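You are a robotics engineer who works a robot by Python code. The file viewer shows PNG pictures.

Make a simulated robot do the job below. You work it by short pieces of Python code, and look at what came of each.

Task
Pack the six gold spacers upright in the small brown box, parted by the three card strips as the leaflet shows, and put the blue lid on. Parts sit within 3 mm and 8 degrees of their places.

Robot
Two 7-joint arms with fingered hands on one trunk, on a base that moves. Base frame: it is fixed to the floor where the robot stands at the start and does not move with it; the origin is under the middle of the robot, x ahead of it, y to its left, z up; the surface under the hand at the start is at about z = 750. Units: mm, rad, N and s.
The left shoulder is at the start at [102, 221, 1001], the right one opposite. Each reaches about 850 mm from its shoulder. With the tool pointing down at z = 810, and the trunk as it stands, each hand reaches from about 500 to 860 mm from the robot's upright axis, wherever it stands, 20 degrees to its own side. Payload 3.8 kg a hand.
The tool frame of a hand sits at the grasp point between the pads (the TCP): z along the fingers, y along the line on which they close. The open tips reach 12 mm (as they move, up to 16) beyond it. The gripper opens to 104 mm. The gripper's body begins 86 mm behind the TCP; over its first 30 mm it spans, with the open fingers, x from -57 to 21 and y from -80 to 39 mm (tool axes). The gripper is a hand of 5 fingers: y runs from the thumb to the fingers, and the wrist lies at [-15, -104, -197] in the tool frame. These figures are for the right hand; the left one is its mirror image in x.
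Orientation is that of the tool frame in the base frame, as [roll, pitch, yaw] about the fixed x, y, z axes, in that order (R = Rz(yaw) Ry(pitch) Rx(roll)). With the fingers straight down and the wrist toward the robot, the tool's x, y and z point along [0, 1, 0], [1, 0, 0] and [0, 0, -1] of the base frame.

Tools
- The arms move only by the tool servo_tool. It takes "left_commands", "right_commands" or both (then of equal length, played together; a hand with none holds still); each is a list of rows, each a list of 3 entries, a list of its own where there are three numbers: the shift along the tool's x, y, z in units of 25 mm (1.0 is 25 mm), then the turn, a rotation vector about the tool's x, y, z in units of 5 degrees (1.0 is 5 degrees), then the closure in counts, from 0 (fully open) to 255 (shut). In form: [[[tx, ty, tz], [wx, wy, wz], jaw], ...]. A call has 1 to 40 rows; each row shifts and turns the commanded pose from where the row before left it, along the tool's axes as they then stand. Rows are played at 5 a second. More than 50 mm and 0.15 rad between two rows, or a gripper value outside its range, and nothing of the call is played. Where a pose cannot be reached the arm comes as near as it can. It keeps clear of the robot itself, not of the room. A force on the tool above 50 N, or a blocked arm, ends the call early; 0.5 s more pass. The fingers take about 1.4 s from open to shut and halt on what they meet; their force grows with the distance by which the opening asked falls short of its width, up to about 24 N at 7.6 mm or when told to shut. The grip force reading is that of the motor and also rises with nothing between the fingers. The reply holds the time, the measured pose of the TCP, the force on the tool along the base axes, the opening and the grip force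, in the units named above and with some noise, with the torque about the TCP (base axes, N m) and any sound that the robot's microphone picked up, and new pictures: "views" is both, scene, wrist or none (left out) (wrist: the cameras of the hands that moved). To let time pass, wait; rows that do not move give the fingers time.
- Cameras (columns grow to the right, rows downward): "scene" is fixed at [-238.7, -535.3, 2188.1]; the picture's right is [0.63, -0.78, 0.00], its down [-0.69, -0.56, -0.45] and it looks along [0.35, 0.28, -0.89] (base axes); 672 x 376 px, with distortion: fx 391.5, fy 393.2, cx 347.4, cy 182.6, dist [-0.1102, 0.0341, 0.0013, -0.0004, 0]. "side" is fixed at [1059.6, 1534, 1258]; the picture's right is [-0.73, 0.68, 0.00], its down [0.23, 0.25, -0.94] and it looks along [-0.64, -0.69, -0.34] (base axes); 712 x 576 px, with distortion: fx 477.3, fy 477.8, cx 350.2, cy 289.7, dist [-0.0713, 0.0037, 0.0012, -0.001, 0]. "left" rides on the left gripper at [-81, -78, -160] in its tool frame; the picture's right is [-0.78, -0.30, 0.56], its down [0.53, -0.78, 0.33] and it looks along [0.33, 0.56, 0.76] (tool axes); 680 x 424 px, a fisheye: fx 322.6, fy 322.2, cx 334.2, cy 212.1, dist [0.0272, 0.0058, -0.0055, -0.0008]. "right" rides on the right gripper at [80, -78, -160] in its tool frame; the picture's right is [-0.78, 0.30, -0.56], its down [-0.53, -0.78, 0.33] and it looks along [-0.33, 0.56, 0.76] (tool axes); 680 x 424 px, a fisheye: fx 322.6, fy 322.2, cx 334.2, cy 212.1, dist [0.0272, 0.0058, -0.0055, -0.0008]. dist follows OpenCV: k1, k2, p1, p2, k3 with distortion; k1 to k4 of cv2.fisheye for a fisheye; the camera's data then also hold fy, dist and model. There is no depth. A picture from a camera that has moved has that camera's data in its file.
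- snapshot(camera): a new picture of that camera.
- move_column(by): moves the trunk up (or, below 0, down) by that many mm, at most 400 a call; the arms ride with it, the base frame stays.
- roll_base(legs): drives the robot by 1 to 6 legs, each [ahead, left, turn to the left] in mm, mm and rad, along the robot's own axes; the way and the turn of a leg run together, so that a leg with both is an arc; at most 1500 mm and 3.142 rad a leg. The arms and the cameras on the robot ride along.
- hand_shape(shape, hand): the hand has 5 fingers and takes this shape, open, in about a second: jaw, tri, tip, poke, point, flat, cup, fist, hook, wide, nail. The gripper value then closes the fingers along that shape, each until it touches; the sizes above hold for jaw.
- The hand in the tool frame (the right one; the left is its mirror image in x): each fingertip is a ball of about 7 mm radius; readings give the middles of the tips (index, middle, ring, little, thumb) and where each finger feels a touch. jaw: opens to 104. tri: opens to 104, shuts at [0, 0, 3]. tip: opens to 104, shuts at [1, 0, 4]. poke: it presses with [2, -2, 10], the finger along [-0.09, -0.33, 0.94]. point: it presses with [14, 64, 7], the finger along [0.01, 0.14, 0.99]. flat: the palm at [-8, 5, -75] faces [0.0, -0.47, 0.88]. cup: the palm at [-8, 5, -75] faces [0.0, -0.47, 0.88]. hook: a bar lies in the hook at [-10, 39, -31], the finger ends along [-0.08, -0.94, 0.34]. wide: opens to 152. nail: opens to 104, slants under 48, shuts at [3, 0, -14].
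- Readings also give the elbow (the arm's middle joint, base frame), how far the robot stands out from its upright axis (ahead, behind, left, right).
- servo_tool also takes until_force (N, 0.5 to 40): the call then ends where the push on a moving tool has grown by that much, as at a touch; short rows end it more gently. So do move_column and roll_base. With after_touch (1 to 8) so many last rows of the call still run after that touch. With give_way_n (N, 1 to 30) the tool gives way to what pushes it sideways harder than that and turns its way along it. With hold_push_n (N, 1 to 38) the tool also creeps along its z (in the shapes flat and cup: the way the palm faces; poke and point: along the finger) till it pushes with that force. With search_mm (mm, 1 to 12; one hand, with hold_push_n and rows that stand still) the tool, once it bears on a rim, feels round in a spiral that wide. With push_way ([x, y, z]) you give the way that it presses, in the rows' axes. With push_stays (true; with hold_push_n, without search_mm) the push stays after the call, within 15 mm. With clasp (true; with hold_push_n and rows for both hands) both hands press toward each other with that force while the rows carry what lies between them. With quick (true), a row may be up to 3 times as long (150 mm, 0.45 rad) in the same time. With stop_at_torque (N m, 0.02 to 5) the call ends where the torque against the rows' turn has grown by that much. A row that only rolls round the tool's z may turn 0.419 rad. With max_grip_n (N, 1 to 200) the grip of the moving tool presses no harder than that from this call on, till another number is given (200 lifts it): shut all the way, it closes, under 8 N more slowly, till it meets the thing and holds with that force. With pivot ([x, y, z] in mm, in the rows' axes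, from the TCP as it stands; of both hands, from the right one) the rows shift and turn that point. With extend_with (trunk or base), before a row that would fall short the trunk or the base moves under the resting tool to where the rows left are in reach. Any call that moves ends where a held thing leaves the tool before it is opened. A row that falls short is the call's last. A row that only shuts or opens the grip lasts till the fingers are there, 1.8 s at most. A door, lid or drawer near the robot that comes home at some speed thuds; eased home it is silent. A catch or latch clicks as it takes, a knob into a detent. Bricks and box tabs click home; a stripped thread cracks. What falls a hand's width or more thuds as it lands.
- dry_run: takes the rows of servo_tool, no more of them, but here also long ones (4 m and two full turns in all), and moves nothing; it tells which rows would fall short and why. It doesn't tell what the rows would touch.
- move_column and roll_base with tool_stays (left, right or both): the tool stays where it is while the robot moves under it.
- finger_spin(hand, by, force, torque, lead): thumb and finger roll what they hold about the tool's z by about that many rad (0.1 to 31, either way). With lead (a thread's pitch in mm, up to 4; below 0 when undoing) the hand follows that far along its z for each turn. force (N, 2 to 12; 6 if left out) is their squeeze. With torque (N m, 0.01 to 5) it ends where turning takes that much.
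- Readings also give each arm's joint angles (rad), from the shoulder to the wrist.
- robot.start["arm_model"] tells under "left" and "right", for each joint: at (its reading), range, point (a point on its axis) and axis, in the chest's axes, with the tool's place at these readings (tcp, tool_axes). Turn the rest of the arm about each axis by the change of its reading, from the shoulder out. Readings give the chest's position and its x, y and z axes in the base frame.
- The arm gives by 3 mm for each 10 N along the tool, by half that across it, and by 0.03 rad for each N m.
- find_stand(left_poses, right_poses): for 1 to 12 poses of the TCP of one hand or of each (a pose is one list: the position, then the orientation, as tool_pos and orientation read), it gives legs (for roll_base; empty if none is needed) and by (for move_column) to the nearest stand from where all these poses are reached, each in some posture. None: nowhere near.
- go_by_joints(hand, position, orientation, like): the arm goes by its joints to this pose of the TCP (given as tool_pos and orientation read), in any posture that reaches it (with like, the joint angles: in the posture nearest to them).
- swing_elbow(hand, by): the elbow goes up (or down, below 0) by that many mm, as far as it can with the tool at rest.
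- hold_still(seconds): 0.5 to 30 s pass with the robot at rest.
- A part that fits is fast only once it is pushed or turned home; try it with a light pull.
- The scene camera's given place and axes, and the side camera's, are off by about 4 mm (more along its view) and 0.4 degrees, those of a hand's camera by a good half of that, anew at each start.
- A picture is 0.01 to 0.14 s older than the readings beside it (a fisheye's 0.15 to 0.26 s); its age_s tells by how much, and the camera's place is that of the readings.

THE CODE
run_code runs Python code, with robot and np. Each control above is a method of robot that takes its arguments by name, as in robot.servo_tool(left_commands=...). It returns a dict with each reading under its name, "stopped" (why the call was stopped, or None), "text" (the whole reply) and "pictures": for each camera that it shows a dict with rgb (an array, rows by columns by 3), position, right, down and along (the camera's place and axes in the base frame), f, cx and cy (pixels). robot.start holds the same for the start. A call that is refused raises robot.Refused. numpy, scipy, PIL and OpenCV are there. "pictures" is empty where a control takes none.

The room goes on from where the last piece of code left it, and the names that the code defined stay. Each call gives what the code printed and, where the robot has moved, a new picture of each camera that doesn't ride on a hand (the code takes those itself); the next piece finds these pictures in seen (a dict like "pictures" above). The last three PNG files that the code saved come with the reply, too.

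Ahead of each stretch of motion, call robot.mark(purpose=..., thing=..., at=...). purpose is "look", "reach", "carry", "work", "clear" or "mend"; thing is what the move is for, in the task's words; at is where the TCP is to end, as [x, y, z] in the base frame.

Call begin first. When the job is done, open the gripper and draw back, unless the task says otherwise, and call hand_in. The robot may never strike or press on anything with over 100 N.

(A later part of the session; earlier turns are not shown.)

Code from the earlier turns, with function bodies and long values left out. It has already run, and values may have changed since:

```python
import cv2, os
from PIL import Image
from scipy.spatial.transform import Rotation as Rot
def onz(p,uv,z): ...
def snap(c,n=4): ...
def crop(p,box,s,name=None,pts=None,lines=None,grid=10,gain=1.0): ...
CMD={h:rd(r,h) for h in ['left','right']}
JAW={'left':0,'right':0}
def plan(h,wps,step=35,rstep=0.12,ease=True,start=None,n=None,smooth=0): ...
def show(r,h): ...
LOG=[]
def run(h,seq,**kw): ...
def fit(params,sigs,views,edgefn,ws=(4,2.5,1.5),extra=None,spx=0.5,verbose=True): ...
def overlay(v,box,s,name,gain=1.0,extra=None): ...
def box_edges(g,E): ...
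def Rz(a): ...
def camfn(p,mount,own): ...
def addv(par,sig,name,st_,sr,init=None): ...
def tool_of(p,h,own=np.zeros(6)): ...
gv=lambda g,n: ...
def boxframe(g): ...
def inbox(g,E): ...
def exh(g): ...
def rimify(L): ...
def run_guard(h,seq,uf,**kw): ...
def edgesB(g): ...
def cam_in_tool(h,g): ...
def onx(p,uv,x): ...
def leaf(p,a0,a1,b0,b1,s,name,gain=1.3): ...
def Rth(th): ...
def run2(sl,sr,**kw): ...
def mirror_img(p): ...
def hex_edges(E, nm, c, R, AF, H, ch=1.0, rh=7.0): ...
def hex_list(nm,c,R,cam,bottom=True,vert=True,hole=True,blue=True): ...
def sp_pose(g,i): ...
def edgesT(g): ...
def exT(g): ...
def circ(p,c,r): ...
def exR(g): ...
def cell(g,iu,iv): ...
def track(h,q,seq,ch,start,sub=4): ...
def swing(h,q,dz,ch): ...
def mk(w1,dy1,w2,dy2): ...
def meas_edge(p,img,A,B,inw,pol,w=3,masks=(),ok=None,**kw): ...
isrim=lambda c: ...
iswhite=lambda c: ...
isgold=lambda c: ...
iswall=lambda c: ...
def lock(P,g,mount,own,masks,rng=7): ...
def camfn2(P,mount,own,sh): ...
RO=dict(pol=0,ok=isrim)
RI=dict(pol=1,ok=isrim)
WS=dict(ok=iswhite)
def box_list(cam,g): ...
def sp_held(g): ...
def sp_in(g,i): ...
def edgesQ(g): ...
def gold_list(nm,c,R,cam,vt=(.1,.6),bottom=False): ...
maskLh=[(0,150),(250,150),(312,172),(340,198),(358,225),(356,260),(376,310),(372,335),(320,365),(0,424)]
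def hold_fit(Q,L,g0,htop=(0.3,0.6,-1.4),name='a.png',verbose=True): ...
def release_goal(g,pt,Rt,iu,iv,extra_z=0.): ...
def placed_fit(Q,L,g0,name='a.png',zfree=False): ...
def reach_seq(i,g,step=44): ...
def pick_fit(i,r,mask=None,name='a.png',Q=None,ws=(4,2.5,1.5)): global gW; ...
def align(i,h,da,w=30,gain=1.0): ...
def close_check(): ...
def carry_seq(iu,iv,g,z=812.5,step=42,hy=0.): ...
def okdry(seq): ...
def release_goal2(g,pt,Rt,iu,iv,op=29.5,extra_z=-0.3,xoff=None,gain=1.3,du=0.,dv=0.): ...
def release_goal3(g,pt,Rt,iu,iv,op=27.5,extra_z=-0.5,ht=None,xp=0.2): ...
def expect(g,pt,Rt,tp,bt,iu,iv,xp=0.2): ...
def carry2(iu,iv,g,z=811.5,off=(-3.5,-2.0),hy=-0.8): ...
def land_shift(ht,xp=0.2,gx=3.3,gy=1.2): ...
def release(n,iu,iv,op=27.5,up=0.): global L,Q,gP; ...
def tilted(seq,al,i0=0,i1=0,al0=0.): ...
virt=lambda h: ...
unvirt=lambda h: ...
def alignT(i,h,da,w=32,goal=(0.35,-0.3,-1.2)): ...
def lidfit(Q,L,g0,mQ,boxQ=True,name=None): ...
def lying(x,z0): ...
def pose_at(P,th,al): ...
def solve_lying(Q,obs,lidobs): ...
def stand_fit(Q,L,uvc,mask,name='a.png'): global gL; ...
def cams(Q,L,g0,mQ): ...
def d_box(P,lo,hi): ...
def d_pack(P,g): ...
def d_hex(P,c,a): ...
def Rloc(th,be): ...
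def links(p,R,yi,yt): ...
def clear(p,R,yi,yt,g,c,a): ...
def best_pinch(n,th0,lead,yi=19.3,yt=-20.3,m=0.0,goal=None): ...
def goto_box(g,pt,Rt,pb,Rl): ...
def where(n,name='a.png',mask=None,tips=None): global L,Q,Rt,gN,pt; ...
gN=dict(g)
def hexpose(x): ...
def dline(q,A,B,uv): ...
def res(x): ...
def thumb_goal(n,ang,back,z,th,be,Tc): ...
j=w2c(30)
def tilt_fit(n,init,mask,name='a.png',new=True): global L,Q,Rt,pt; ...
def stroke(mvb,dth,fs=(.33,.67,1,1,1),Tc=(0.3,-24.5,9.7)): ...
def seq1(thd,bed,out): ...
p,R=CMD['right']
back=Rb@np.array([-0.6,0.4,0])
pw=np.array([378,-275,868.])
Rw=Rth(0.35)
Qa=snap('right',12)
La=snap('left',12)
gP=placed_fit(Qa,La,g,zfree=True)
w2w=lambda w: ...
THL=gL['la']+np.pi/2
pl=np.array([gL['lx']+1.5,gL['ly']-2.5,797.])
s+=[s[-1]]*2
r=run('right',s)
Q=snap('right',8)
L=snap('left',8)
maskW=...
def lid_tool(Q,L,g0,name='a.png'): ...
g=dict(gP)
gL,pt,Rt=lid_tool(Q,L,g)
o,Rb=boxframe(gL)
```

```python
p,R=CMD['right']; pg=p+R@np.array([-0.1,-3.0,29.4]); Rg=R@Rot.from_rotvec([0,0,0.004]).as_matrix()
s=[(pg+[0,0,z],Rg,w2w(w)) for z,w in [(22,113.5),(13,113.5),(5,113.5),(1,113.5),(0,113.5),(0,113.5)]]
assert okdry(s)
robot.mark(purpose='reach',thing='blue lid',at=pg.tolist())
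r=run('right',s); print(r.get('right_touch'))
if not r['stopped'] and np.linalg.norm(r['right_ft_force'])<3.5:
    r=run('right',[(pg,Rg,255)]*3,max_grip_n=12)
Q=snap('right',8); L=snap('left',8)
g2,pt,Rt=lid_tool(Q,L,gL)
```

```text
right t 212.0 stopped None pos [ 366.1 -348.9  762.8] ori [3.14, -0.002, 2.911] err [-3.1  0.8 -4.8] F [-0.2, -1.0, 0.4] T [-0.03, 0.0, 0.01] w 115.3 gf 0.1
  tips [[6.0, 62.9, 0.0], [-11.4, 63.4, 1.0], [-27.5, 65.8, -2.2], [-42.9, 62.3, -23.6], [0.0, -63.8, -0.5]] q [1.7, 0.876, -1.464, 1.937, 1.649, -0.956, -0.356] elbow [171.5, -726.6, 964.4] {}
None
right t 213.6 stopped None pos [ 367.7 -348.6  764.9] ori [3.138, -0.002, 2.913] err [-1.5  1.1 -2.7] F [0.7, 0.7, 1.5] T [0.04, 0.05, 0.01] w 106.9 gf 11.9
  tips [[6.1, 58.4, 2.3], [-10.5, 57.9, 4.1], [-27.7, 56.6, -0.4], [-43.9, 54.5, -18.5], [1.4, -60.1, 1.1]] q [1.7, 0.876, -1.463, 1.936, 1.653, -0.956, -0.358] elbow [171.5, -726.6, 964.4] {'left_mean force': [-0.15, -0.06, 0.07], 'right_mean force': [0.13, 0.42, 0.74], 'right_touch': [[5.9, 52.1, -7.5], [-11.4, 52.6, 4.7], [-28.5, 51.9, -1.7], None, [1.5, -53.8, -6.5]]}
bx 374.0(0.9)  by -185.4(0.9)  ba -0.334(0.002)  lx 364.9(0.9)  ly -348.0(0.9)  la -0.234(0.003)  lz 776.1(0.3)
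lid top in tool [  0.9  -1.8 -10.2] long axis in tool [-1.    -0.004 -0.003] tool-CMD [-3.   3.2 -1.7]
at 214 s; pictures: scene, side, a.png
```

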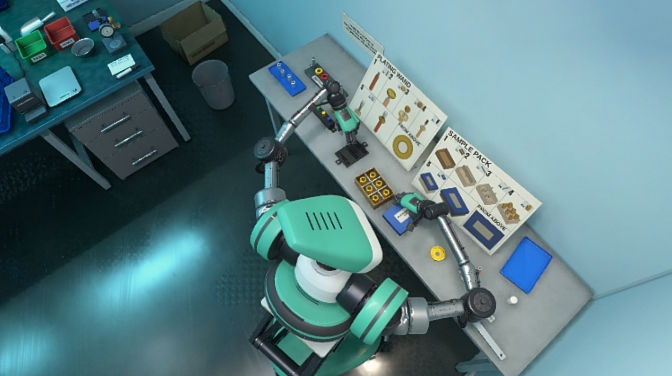

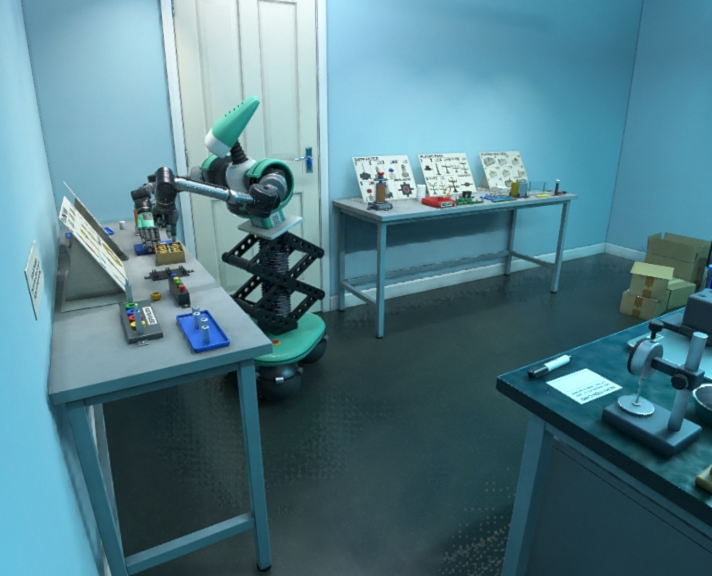

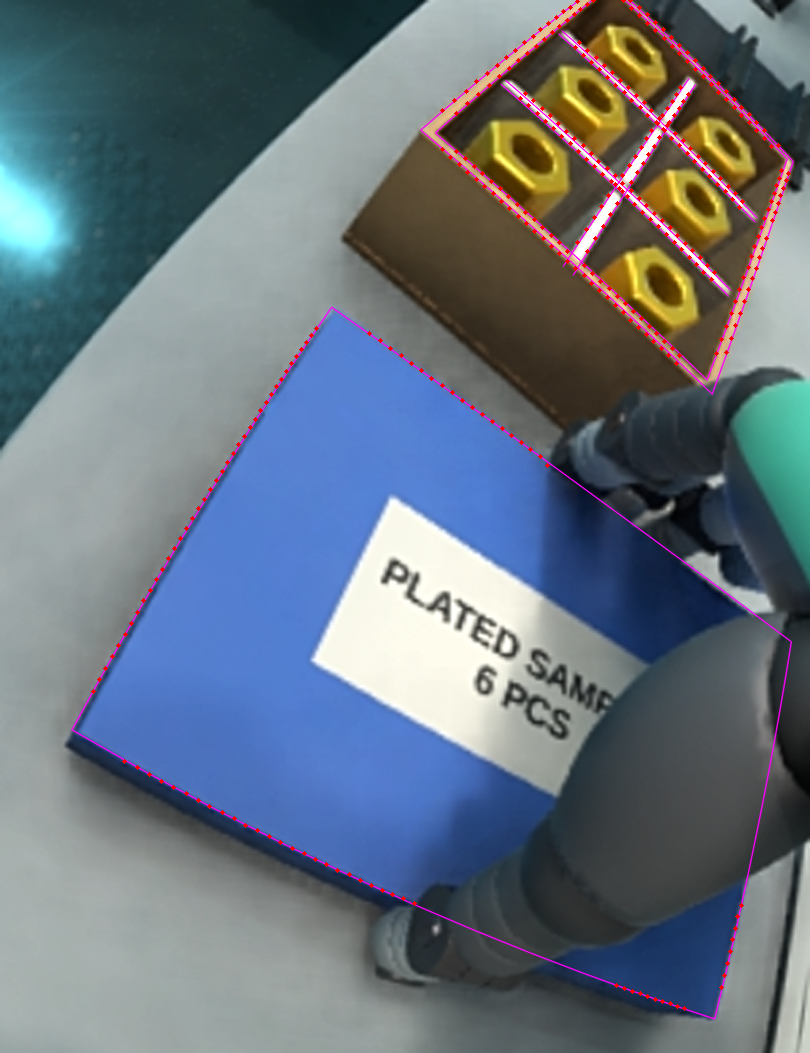

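```python
p,R=CMD['right']; hL=np.array([0.9,-1.8,-10.2]); Rg=Rth(g2['ba']+0.004+0.006)
t=np.array([g2['bx'],g2['by'],798.6+5+22.5])-Rg@hL-np.array([-2.5,1.5,-0.3])
s=[(p+[0,-0.3*min(z,3),z],R,255) for z in (3,12,28,48)]
s+=plan('right',[(p+[0,8,66],Rth(THL-0.15),None),(t+[0,0,14],Rg,None)],step=30,rstep=0.135,smooth=0.5,start=s[-1][:2],ease=False)+[(t+[0,0,z],Rg,255) for z in (7,2,0,0)]
assert okdry(s)
print(len(s),[round(a[0][2]) for a in s])
robot.mark(purpose='carry',thing='blue lid',at=(t-[0,0,24.7]).tolist())
r=run('right',s)
Q=snap('right',8); L=snap('left',8)
Image.fromarray(Q['rgb'].astype(np.uint8)).resize((1700,1060),Image.LANCZOS).save('a.png'); crop(L,(240,40,430,240),5.5,'b.png')
```

```text
21 [771, 780, 796, 816, 830, 833, 833, 833, 832, 832, 832, 832, 831, 831, 831, 830, 830, 823, 818, 816, 816]
right t 218.1 stopped None pos [ 375.3 -188.5  815.6] ori [3.141, 0.0, 1.245] err [-2.6 -0.1 -0.6] F [0.7, 0.5, -0.3] T [-0.01, -0.04, 0.0] w 97.9 gf 11.9
  tips [[6.4, 59.8, 1.6], [-11.0, 58.3, 4.2], [-27.8, 58.3, 0.1], [-43.9, 54.5, -18.5], [0.2, -59.1, 0.3]] q [1.939, 0.03, -1.576, 1.646, 0.997, -1.782, 1.874] elbow [256.4, -498.4, 1014.8] {'right_touch': [[6.5, 52.7, -4.8], [-11.3, 53.2, 4.4], [-28.3, 52.9, 0.1], None, [0.7, -53.0, -5.0]]}
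at 218 s; pictures: scene, side, a.png, b.png
```

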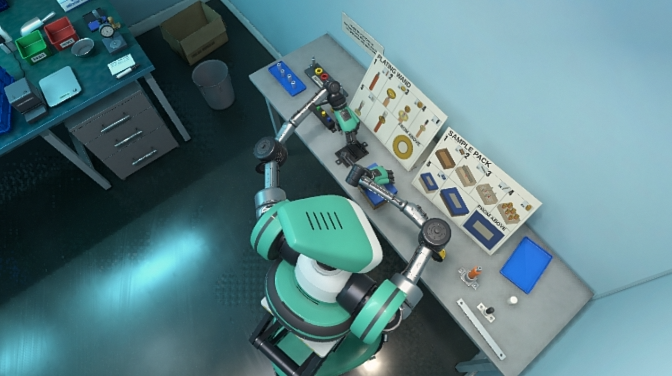

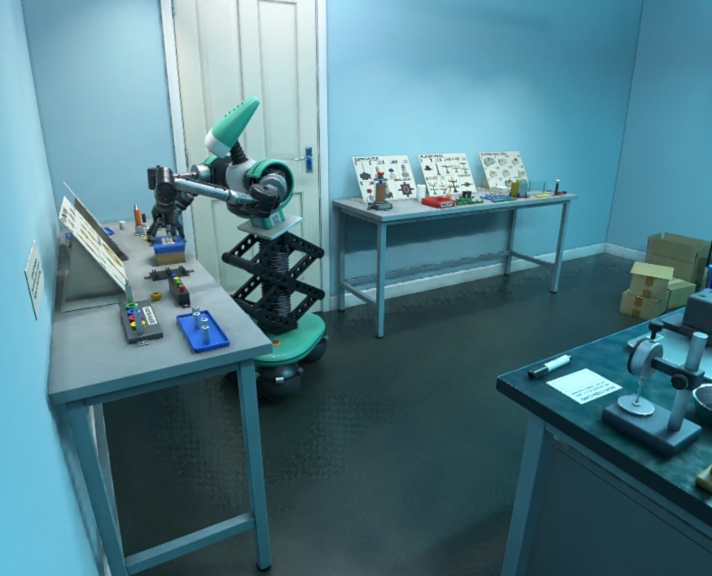

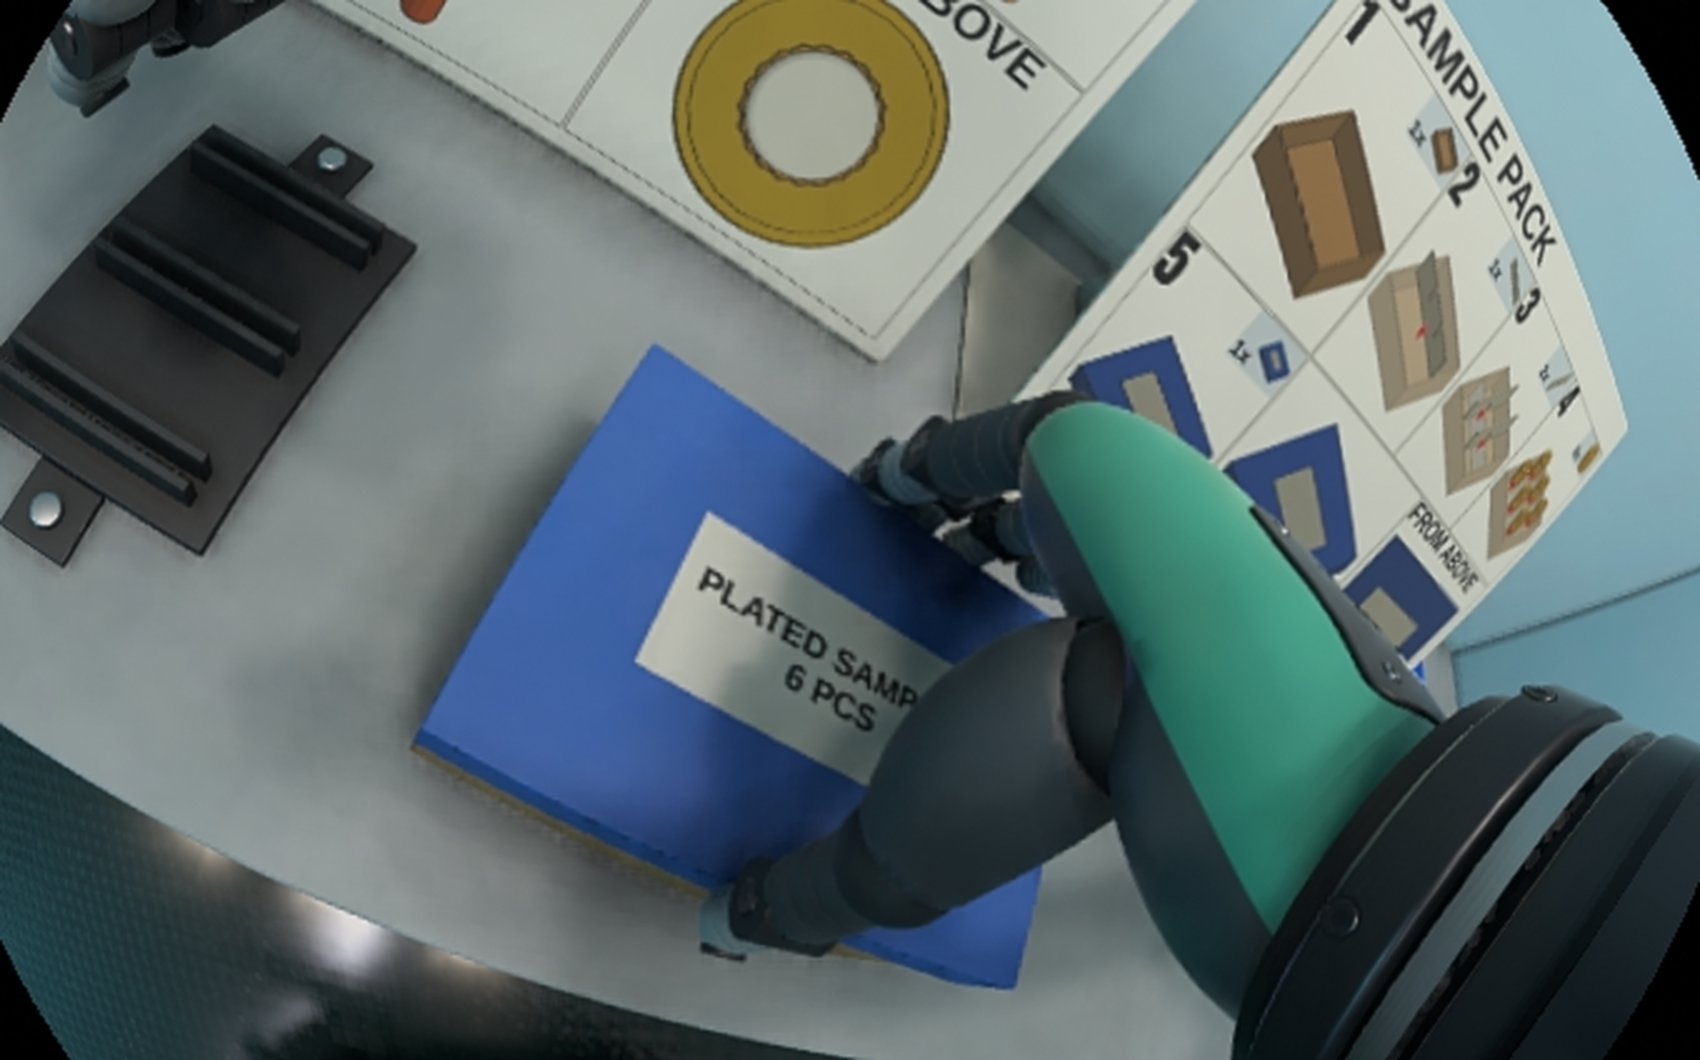

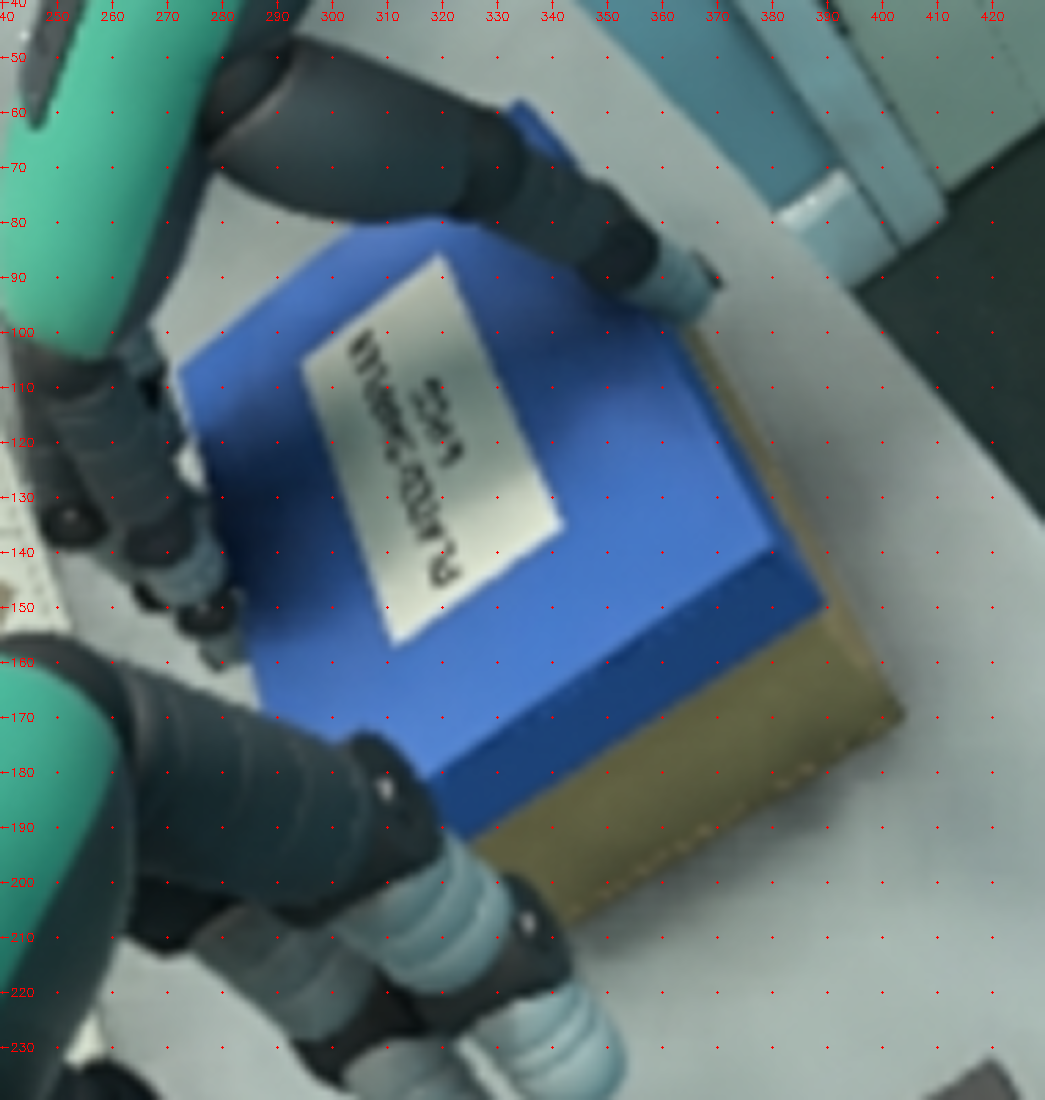

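```python
print({k:(round(float(v),4) if np.isscalar(v) else v) for k,v in g2.items()})
print(CMD, JAW)
```

```text
{'bx': 374.0196, 'by': -185.4395, 'ba': -0.3336, 'bL': 143.4862, 'bW': 96.6262, 'bz': 798.6412, 'lx': 364.9411, 'ly': -348.041, 'lL': 151.9538, 'lW': 105.0433, 'lz': 776.1072, 'sa': -0.2416, 'sz': 796.4718, 'Ll': 136.1714, 'Ls': 89.1751, 'x0': 500.6311, 'y0': -19.6005, 'x1': 456.9305, 'y1': -9.3288, 'x2': 413.1116, 'y2': 1.5687, 'la': -0.2339, 'bH': 44.9632, 'bt': 2.8629, 'bf': 3.9281, 'lH': 22.4726, 'sH': 36.2785, 'sT': 3.2899, 'slot': 23.3681, 'mouth': 7.9353, 'mL0': -1.135, 'mL1': -2.7838, 'mL2': 0.4414, 'mL3': 0.0023, 'mL4': 0.0002, 'mL5': -0.0042, 'mR0': -0.1385, 'mR1': -1.5981, 'mR2': 0.8857, 'mR3': -0.002, 'mR4': 0.0029, 'mR5': -0.0006, '_a0': 1.2538, '_a1': -0.3421, '_a2': -0.9413, '_a3': -0.0002, '_a4': -0.0005, '_a5': 0.0001, '_b0': 0.6779, '_b1': 0.8053, '_b2': 0.2063, '_b3': -0.0, '_b4': -0.0002, '_b5': -0.0002, '_c0': -0.9682, '_c1': -0.748, '_c2': -0.3489, '_c3': -0.0003, '_c4': 0.0004, '_c5': 0.0, '_d0': -0.2902, '_d1': -0.6845, '_d2': -0.7772, '_d3': -0.0006, '_d4': 0.0003, '_d5': -0.0, '_e0': -1.2803, '_e1': 0.6339, '_e2': -0.1976, '_e3': -0.0002, '_e4': 0.0004, '_e5': 0.0004, '_f0': 1.1782, '_f1': -0.4514, '_f2': 0.5745, '_f3': 0.0002, '_f4': -0.0003, '_f5': -0.0011, '_g0': -0.3023, '_g1': -0.2188, '_g2': 0.1097, '_g3': -0.0001, '_g4': -0.0001, '_g5': -0.0005, '_h0': -0.8475, '_h1': 1.0491, '_h2': 1.476, '_h3': -0.0001, '_h4': 0.0001, '_h5': 0.0016, 'hx': -22.6966, 'hy': -0.0136, 'hz': -7.9637, 'hrx': 0.0892, 'hry': 0.0033, 'hrz': 0.0001, '_v0': 0.0088, '_v1': 0.5665, '_v2': -0.0585, '_v3': -0.0017, '_v4': -0.0002, '_v5': 0.0003, 'Lu': 0.5147, 'Lv': -1.0, 'Lz': -4.6369, 'La': 0.0056, '_p0': -0.27, '_p1': 0.714, '_p2': -0.2629, '_p3': 0.0002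, '_p4': -0.0003, '_p5': -0.0001, '_q0': 0.1267, '_q1': 0.5059, '_q2': 0.8703, '_q3': 0.0001, '_q4': 0.0001, '_q5': -0.0003, 'Cu': 0.3, 'Cv': -23.6792, 'Ca': 0.0023, 'px0': 544.4375, 'py0': -824.7485, 'pa0': 0.5143, 'px1': 483.8359, 'py1': -816.444, 'pa1': 0.1425, 'px2': 516.4663, 'py2': -866.5898, 'pa2': 0.2285, 'px3': 448.1561, 'py3': -783.7172, 'pa3': 0.4788, 'px4': 420.7436, 'py4': -822.5985, 'pa4': 0.2719, 'px5': 441.1317, 'py5': -870.9448, 'pa5': 0.1866, 'pz': 795.9902, 'AF': 23.6554, 'pH': 39.0808, 'rh': 6.7396, 'Du': 0.0, 'Dv': 22.8867, 'Da': -0.0052, '_w0': 0.3685, '_w1': -0.3097, '_w2': -0.7887, '_w3': 0.0003, '_w4': -0.0001, '_w5': -0.0001, 'ku1': -21.6874, 'kv1': 48.2559, 'ka1': 0.5393, 'kz': -1.9538, 'ku2': -22.2483, 'kv2': 1.8622, 'ka2': 0.5159, 'ku3': -24.512, 'kv3': -45.2413, 'ka3': 0.6039, 'ku4': 23.0175, 'kv4': 44.9118, 'ka4': 0.5423, 'ku5': 22.8394, 'kv5': 0.4669, 'ka5': 0.5214, 'ku6': 24.6611, 'kv6': -48.0255, 'ka6': 0.5818}
{'left': (array([436.,  10., 880.]), array([[ 9.59661653e-01, -2.81157451e-01, -3.50300267e-17],
       [-2.81157451e-01, -9.59661653e-01, -1.22010610e-16],
       [ 6.87218735e-19,  1.26937856e-16, -1.00000000e+00]])), 'right': (array([ 377.94003981, -188.36511087,  816.2       ]), array([[ 3.17944797e-01,  9.48109227e-01,  1.16109893e-16],
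       [ 9.48109227e-01, -3.17944797e-01, -3.89370078e-17],
       [-1.23259516e-32,  1.22464680e-16, -1.00000000e+00]]))} {'left': 156.92307692307693, 'right': 255}
at 218 s; pictures: none, as the robot has not moved
```

```python
Image.fromarray(cv2.resize(Q['rgb'],None,fx=2,fy=2,interpolation=cv2.INTER_CUBIC)).save('a.png')
Image.fromarray(cv2.resize(L['rgb'],None,fx=2,fy=2,interpolation=cv2.INTER_CUBIC)).save('b.png')
print(Q['position'],L['position'])
```

```text
[326.8 -89.1 975.7] [ 381.1  107.4 1042.3]
at 218 s; pictures: a.png, b.png
```

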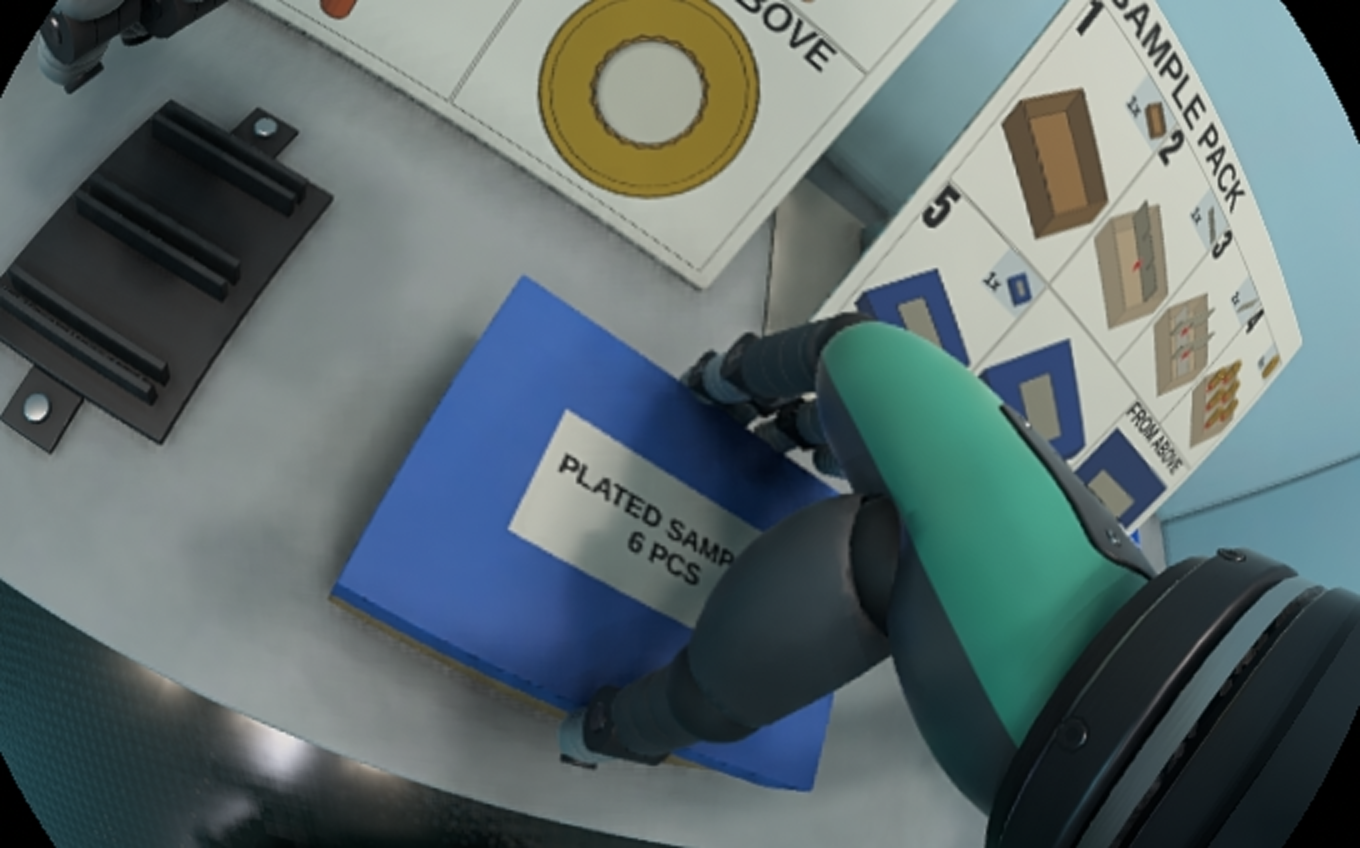

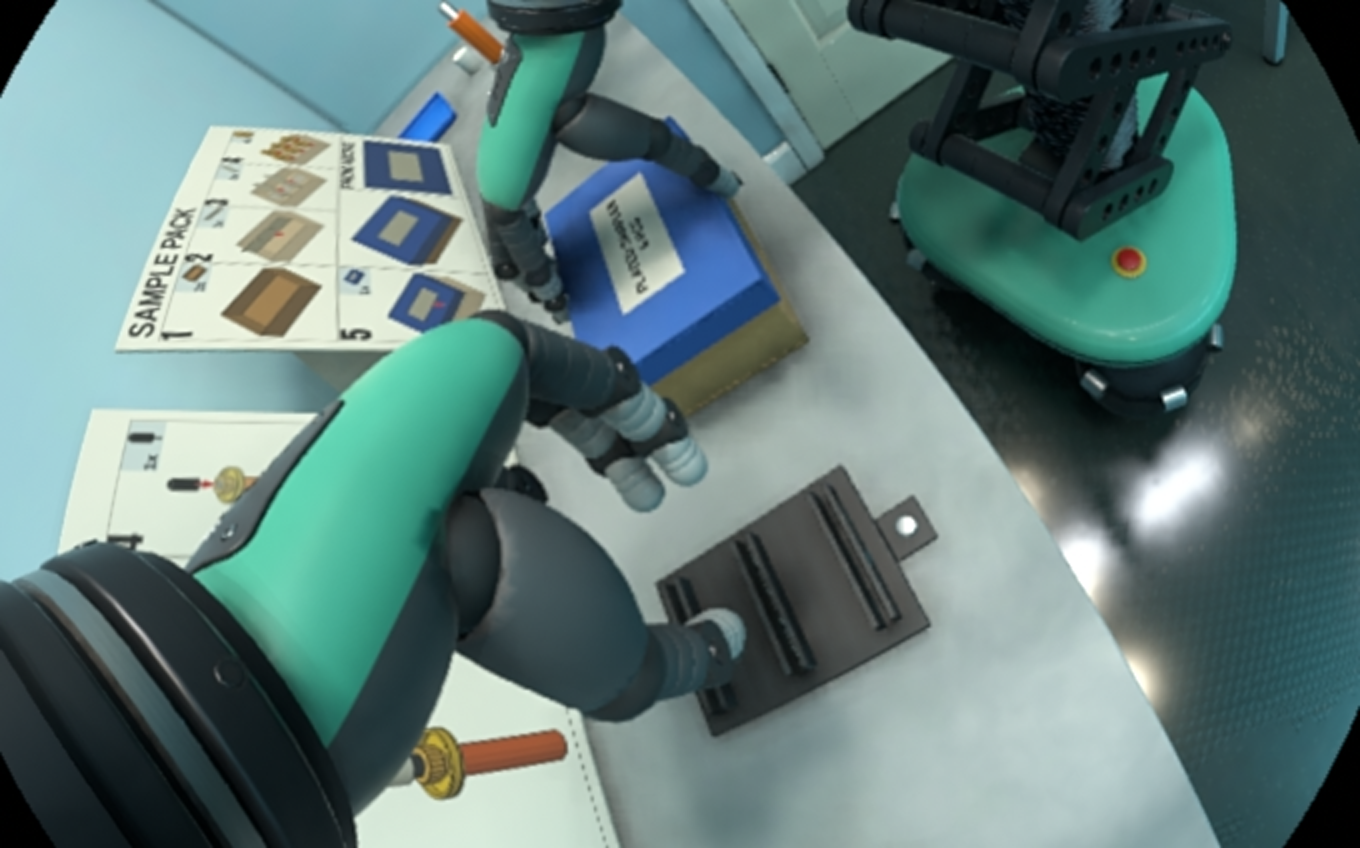

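```python
print(maskW, maskLh)
Q=snap('right',8); L=snap('left',8)
def lid6(g,E):
    R=Rz(g['la'])@Rot.from_rotvec([g['lrx'],g['lry'],0]).as_matrix(); c=np.array([g['lx'],g['ly'],g['lz']])
    u,v,w=R.T; outs=[u,-v,-u,v]
    O=[c+u*g['lW']/2+v*g['lL']/2,c+u*g['lW']/2-v*g['lL']/2,c-u*g['lW']/2-v*g['lL']/2,c-u*g['lW']/2+v*g['lL']/2]
    Bo=[o-w*g['lH'] for o in O]
    for i,nm in enumerate(['far','right','near','left']):
        j=(i+1)%4; E['lo_'+nm]=(O[i],O[j],-outs[i],0); E['lb_'+nm]=(Bo[i],Bo[j],w,0); E['lv_'+'ABCD'[i]]=(O[i],Bo[i],-outs[i],0)
def edgesL(g):
    E={}; box_edges(g,E); lid6(g,E); return E
g3=dict(g2); 
pt,Rt=tool_of(Q,'right'); c=pt+Rt@np.array([0.9,-1.8,-10.2])
g3.update(lx=c[0],ly=c[1],lz=c[2],la=-0.334,lrx=0.,lry=0.)
for n in '_v','_w':
    for i in range(6): g3['%s%d'%(n,i)]=0.
print(c)
E=edgesL(g3)
qq=camfn(Q,'mR','_v')(g3); ql=camfn(L,'mL','_w')(g3)
ks=[k for k in E if k[:2] in('lo','lb','lv','b_','v_')]
crop(qq,(150,120,440,410),3.4,'a.png',lines=[E[k][:2] for k in ks if k in('lo_far','lo_near','lo_left','lo_right','lb_near','b_near')],grid=0,gain=1.3)
crop(ql,(250,45,420,215),6,'b.png',lines=[E[k][:2] for k in ks if k in('lo_far','lo_near','lo_left','lo_right','lb_near','b_near','lb_left','b_left','v_D','lv_D')],grid=0,gain=1.3)
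crop(ql,(250,45,420,215),6,'c.png',grid=10,gain=1.3);
```

```text
[(340, 180), (355, 160), (410, 150), (680, 150), (680, 424), (480, 424), (447, 335), (380, 372), (338, 405), (275, 402), (272, 368), (300, 352), (330, 335), (345, 300), (375, 260), (405, 243), (385, 222), (355, 212)] [(0, 150), (250, 150), (312, 172), (340, 198), (358, 225), (356, 260), (376, 310), (372, 335), (320, 365), (0, 424)]
[ 374.15209192 -188.71980621  825.87732614]
at 218 s; pictures: a.png, b.png, c.png
```

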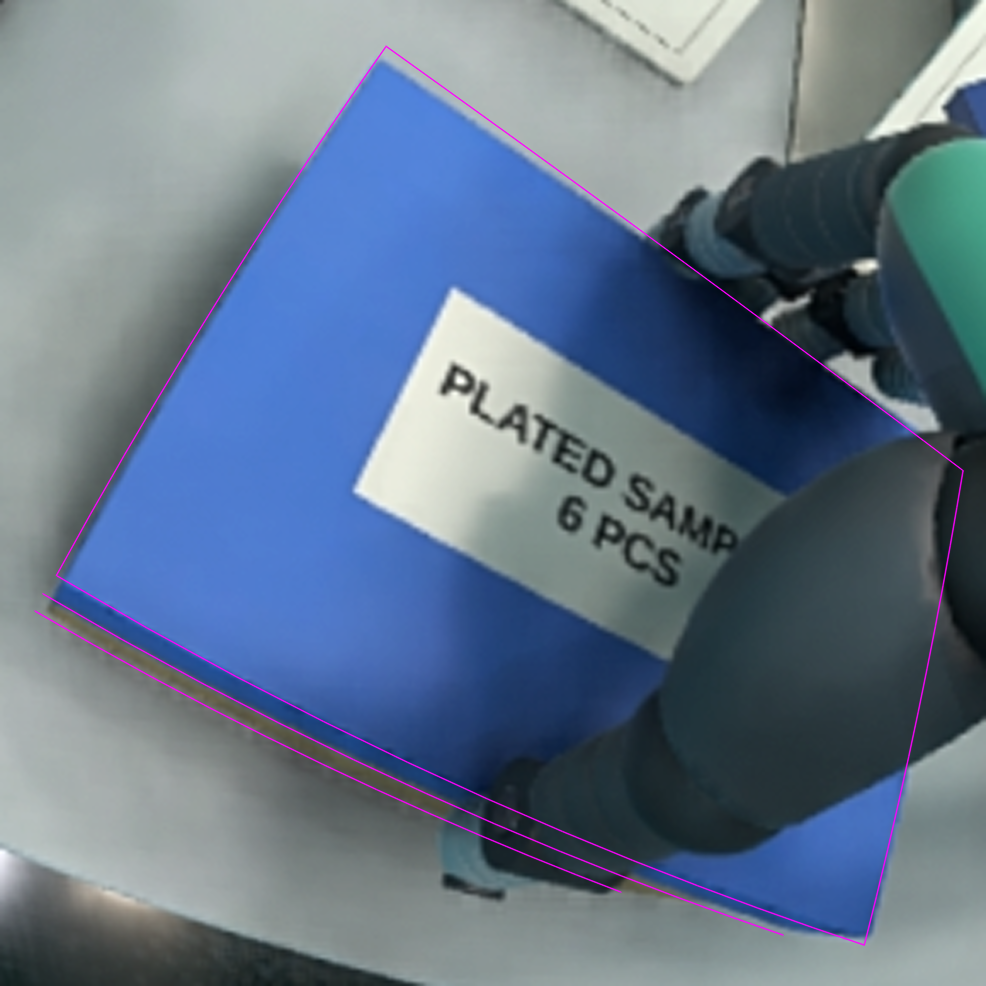

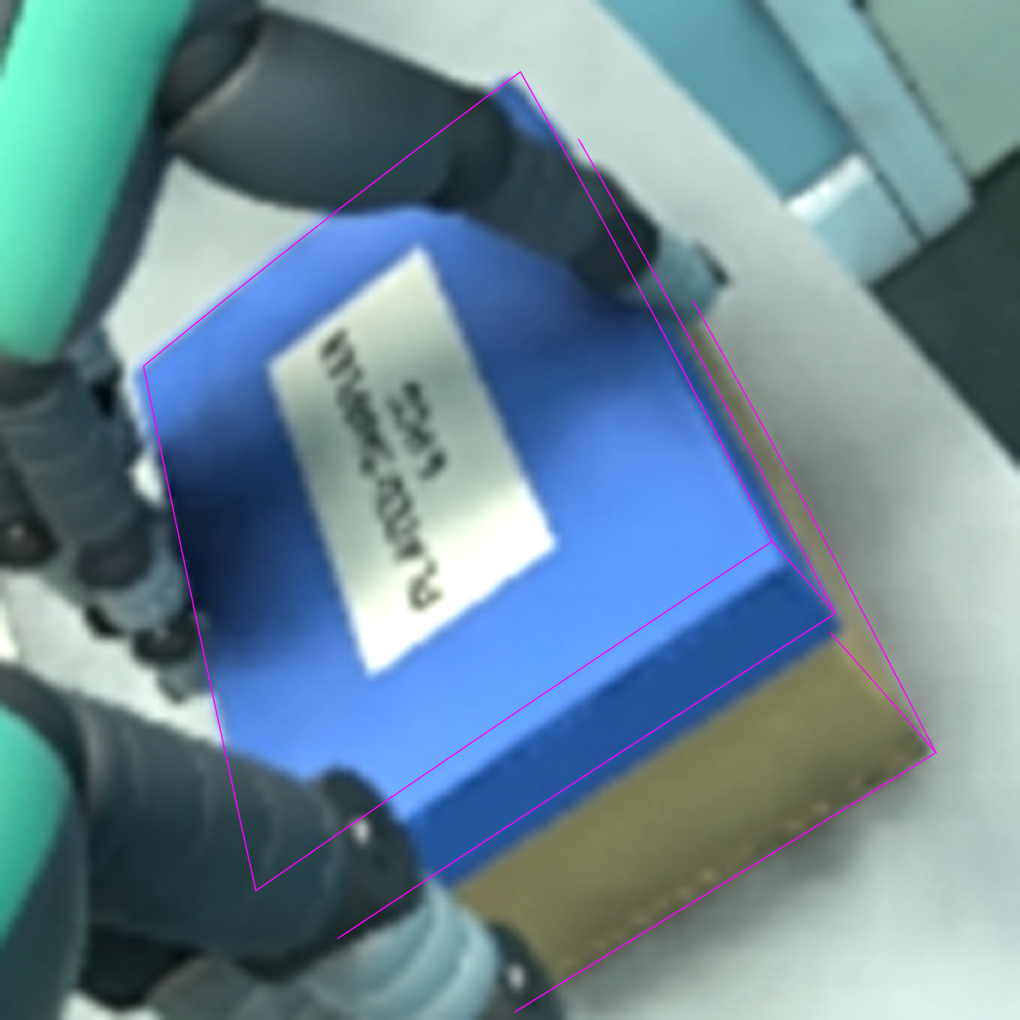

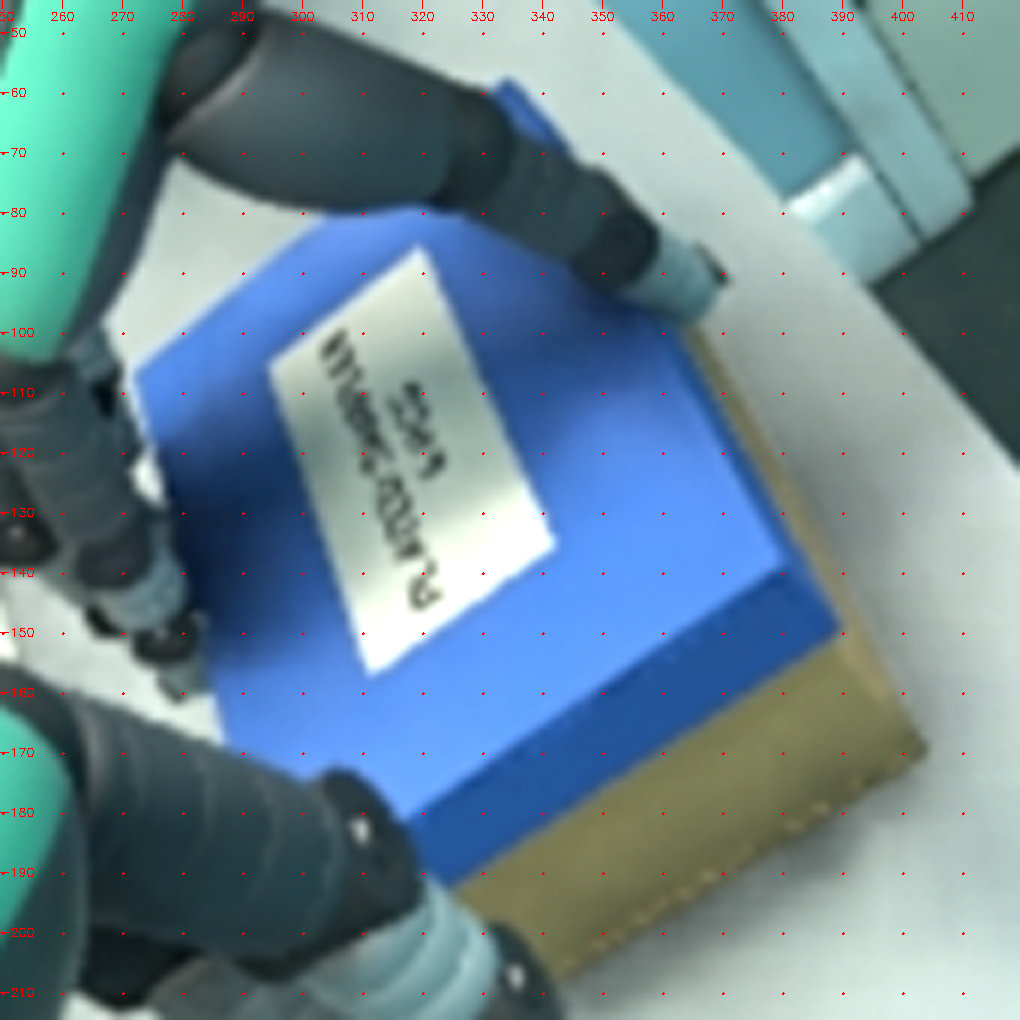

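```python
print(RO,RI,WS)
for nm,P,pts in [('L',L,[(345,150),(360,160),(370,175),(385,138),(393,148),(400,130),(380,200),(290,90)]),('Q',Q,[(220,250),(200,313),(200,318),(190,330),(190,220)])]:
    print(nm,[tuple(P['rgb'][v,u]) for u,v in pts])
crop(qq,(150,270,300,380),7,'a.png',grid=10,gain=1.5)
crop(qq,(300,330,430,410),8,'b.png',grid=10,gain=1.5);
```

```text
{'pol': 0, 'ok': <function <lambda> at 0x7f558727c220>} {'pol': 1, 'ok': <function <lambda> at 0x7f558727c220>} {'ok': <function <lambda> at 0x7f558727cea0>}
L [(np.uint8(73), np.uint8(123), np.uint8(202)), (np.uint8(27), np.uint8(65), np.uint8(118)), (np.uint8(97), np.uint8(99), np.uint8(68)), (np.uint8(93), np.uint8(101), np.uint8(99)), (np.uint8(107), np.uint8(110), np.uint8(94)), (np.uint8(120), np.uint8(131), np.uint8(129)), (np.uint8(128), np.uint8(142), np.uint8(137)), (np.uint8(150), np.uint8(166), np.uint8(173))]
Q [(np.uint8(60), np.uint8(96), np.uint8(161)), (np.uint8(31), np.uint8(62), np.uint8(112)), (np.uint8(77), np.uint8(76), np.uint8(60)), (np.uint8(102), np.uint8(107), np.uint8(106)), (np.uint8(94), np.uint8(100), np.uint8(97))]
at 218 s; pictures: a.png, b.png
```

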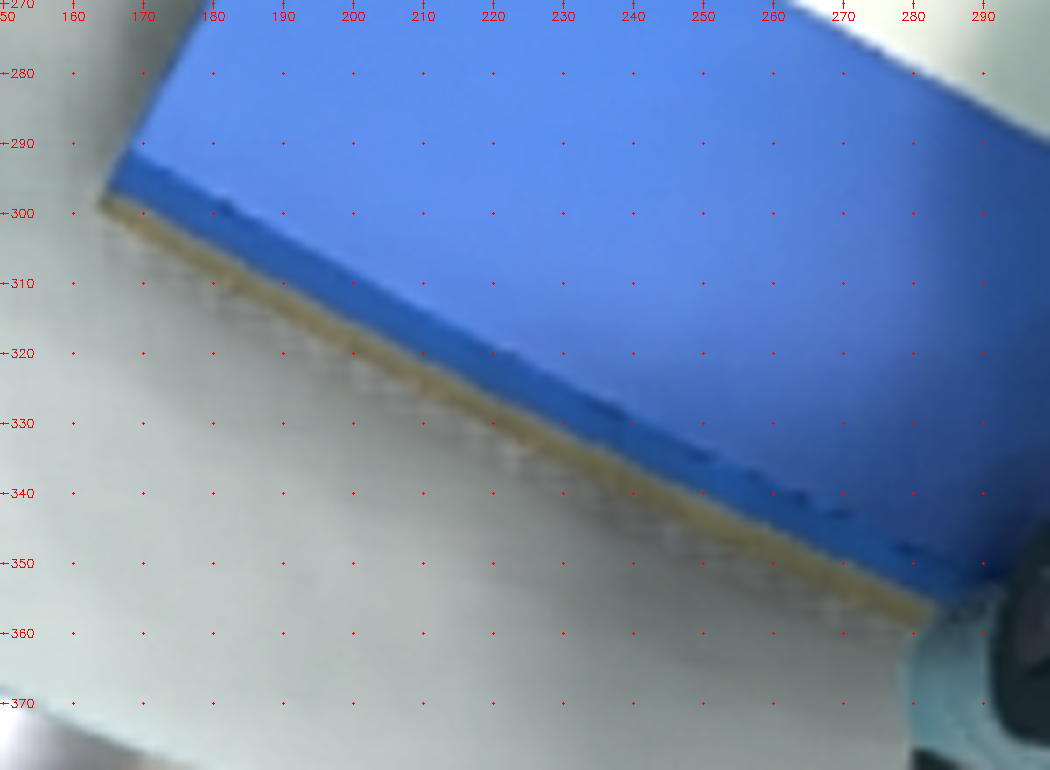

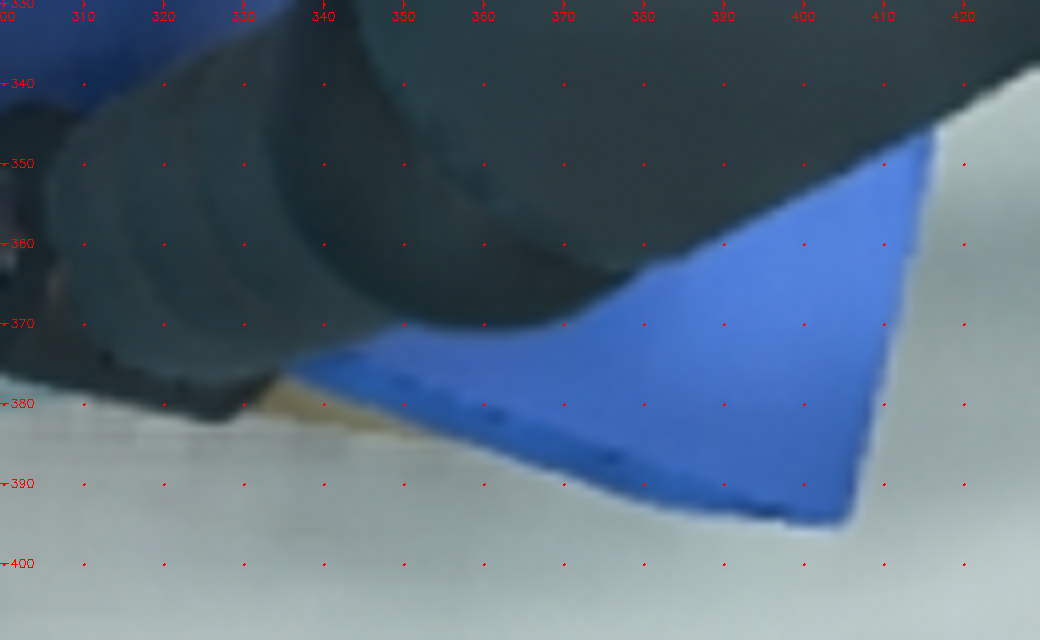

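```python
mLthumb=[(275,45),(300,45),(331,58),(335,66),(345,69),(360,78),(374,88),(372,101),(360,101),(345,92),(322,83),(298,83),(276,74)]
mLfing=[(250,95),(269,95),(270,110),(274,120),(281,122),(289,140),(289,163),(250,163)]
mLown=[(250,152),(290,166),(312,169),(323,186),(341,200),(349,215),(250,215)]
mQ=[(336,180),(355,160),(410,150),(680,150),(680,424),(480,424),(447,330),(420,349),(380,367),(350,374),(334,380),(328,386),(275,402),(274,364),(284,352),(300,340),(330,330),(345,300),(375,260),(405,243),(385,228),(350,212)]
CB=dict(pol=1,ch=(.5,.2,-.9)); P0=dict(pol=0); BL=dict(pol=1,ch=(-.6,-.2,.8))
def edgesL(g):
    E={}; box_edges(g,E); lid6(g,E)
    R=Rz(g['la'])@Rot.from_rotvec([g['lrx'],g['lry'],0]).as_matrix(); u,v,w=R.T; c=np.array([g['lx'],g['ly'],g['lz']])+u*g['tu']+v*g['tv']
    O=[c+u*g['tW']/2+v*g['tL']/2,c+u*g['tW']/2-v*g['tL']/2,c-u*g['tW']/2-v*g['tL']/2,c-u*g['tW']/2+v*g['tL']/2]; outs=[u,-v,-u,v]
    for i,nm in enumerate(['far','right','near','left']): E['t_'+nm]=(O[i],O[(i+1)%4],-outs[i],1)
    return E
T=[onz(ql,uv,825) for uv in [(294.3,105.3),(319.8,85.2),(342.3,135.5),(311.3,157.5)]]
print(np.round(T,1),[np.linalg.norm(T[i]-T[(i+1)%4]).round(1) for i in range(4)])
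g3.update(tu=0.,tv=0.,tW=42.,tL=91.,lz=825.,lrx=-0.025)
def lidfit(Q,L,g0,name='a.png',ws=(4,2.5,1.5),sgx={},mq=None,ml=None,Qe=None,Le=None):
    par=dict(g0); sg=dict(bx=.5,by=.5,ba=.005,lx=3,ly=3,lz=3,la=.03,lrx=.05,lry=.05,tW=3,tL=3,tu=1,tv=1,lL=.5,lW=.5,lH=.5); sg.update(sgx)
    addv(par,sg,'_v',1.5,.0015); addv(par,sg,'_w',1.5,.0015)
    V=[dict(p=Q,cam=camfn(Q,'mR','_v'),masks=mq or [mQ],edges=Qe or [('lo_far',BL),('lo_left',BL),('lo_right',BL),('lo_near',dict(pol=1)),('lb_near',BL),('b_near',CB),('v_C',dict(CB,tr=(.6,.98),sp=2.5)),('t_far',{}),('t_near',{}),('t_left',{})]),
       dict(p=L,cam=camfn(L,'mL','_w'),masks=ml or [mLthumb,mLfing,mLown],edges=Le or [('lo_far',BL),('lo_right',BL),('lo_left',dict(pol=1)),('lo_near',dict(pol=1,tr=(.5,.95))),('lb_left',BL),('lb_near',dict(BL,tr=(.5,.95))),('b_near',CB),('b_left',CB),('t_far',{}),('t_near',{}),('t_left',{}),('t_right',{})])]
    g=fit(par,sg,V,edgesL,ws=ws)
    overlay(V[0],(150,120,440,410),3.4,name,1.3); overlay(V[1],(250,45,420,215),6,'b.png',1.3)
    R=Rz(g['la'])@Rot.from_rotvec([g['lrx'],g['lry'],0]).as_matrix(); o,Rb=boxframe(g)
    print('lid mouth centre in box frame',(Rb.T@(np.array([g['lx'],g['ly'],g['lz']])-R[:,2]*g['lH']-o)).round(2),'yaw diff deg',np.degrees(g['la']-g['ba']).round(2),'tilt deg',np.degrees([g['lrx'],g['lry']]).round(2))
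    print('own v',gv(g,'_v').round(4),'w',gv(g,'_w').round(4))
    return g,V
g4,V=lidfit(Q,L,g3)
```

```text
[[ 380.5 -239.8  825. ]
 [ 341.9 -227.3  825. ]
 [ 371.5 -136.1  825. ]
 [ 409.6 -149.   825. ]] [np.float64(40.6), np.float64(95.9), np.float64(40.2), np.float64(95.3)]
bx 374.1(0.5)  by -185.6(0.5)  ba -0.335(0.002)  lx 375.0(0.5)  ly -188.0(1.0)  lz 823.7(1.0)  la -0.327(0.002)  lrx -0.036(0.005)  lry -0.004(0.005)  tW 40.3(0.2)  tL 90.8(0.7)  tu 0.4(0.2)  tv -0.9(0.3)  lL 152.0(0.5)  lW 105.3(0.4)  lH 22.6(0.3)
lid mouth centre in box frame [ 1.75 -2.83  2.42] yaw diff deg 0.44 tilt deg [-2.08 -0.26]
own v [ 1.0200e-02  1.6943e+00  2.7670e-01 -1.0000e-04  5.0000e-04  3.0000e-04] w [-9.603e-01 -5.363e-01 -6.974e-01  4.000e-04 -2.000e-04 -3.000e-04]
at 218 s; pictures: a.png, b.png
```

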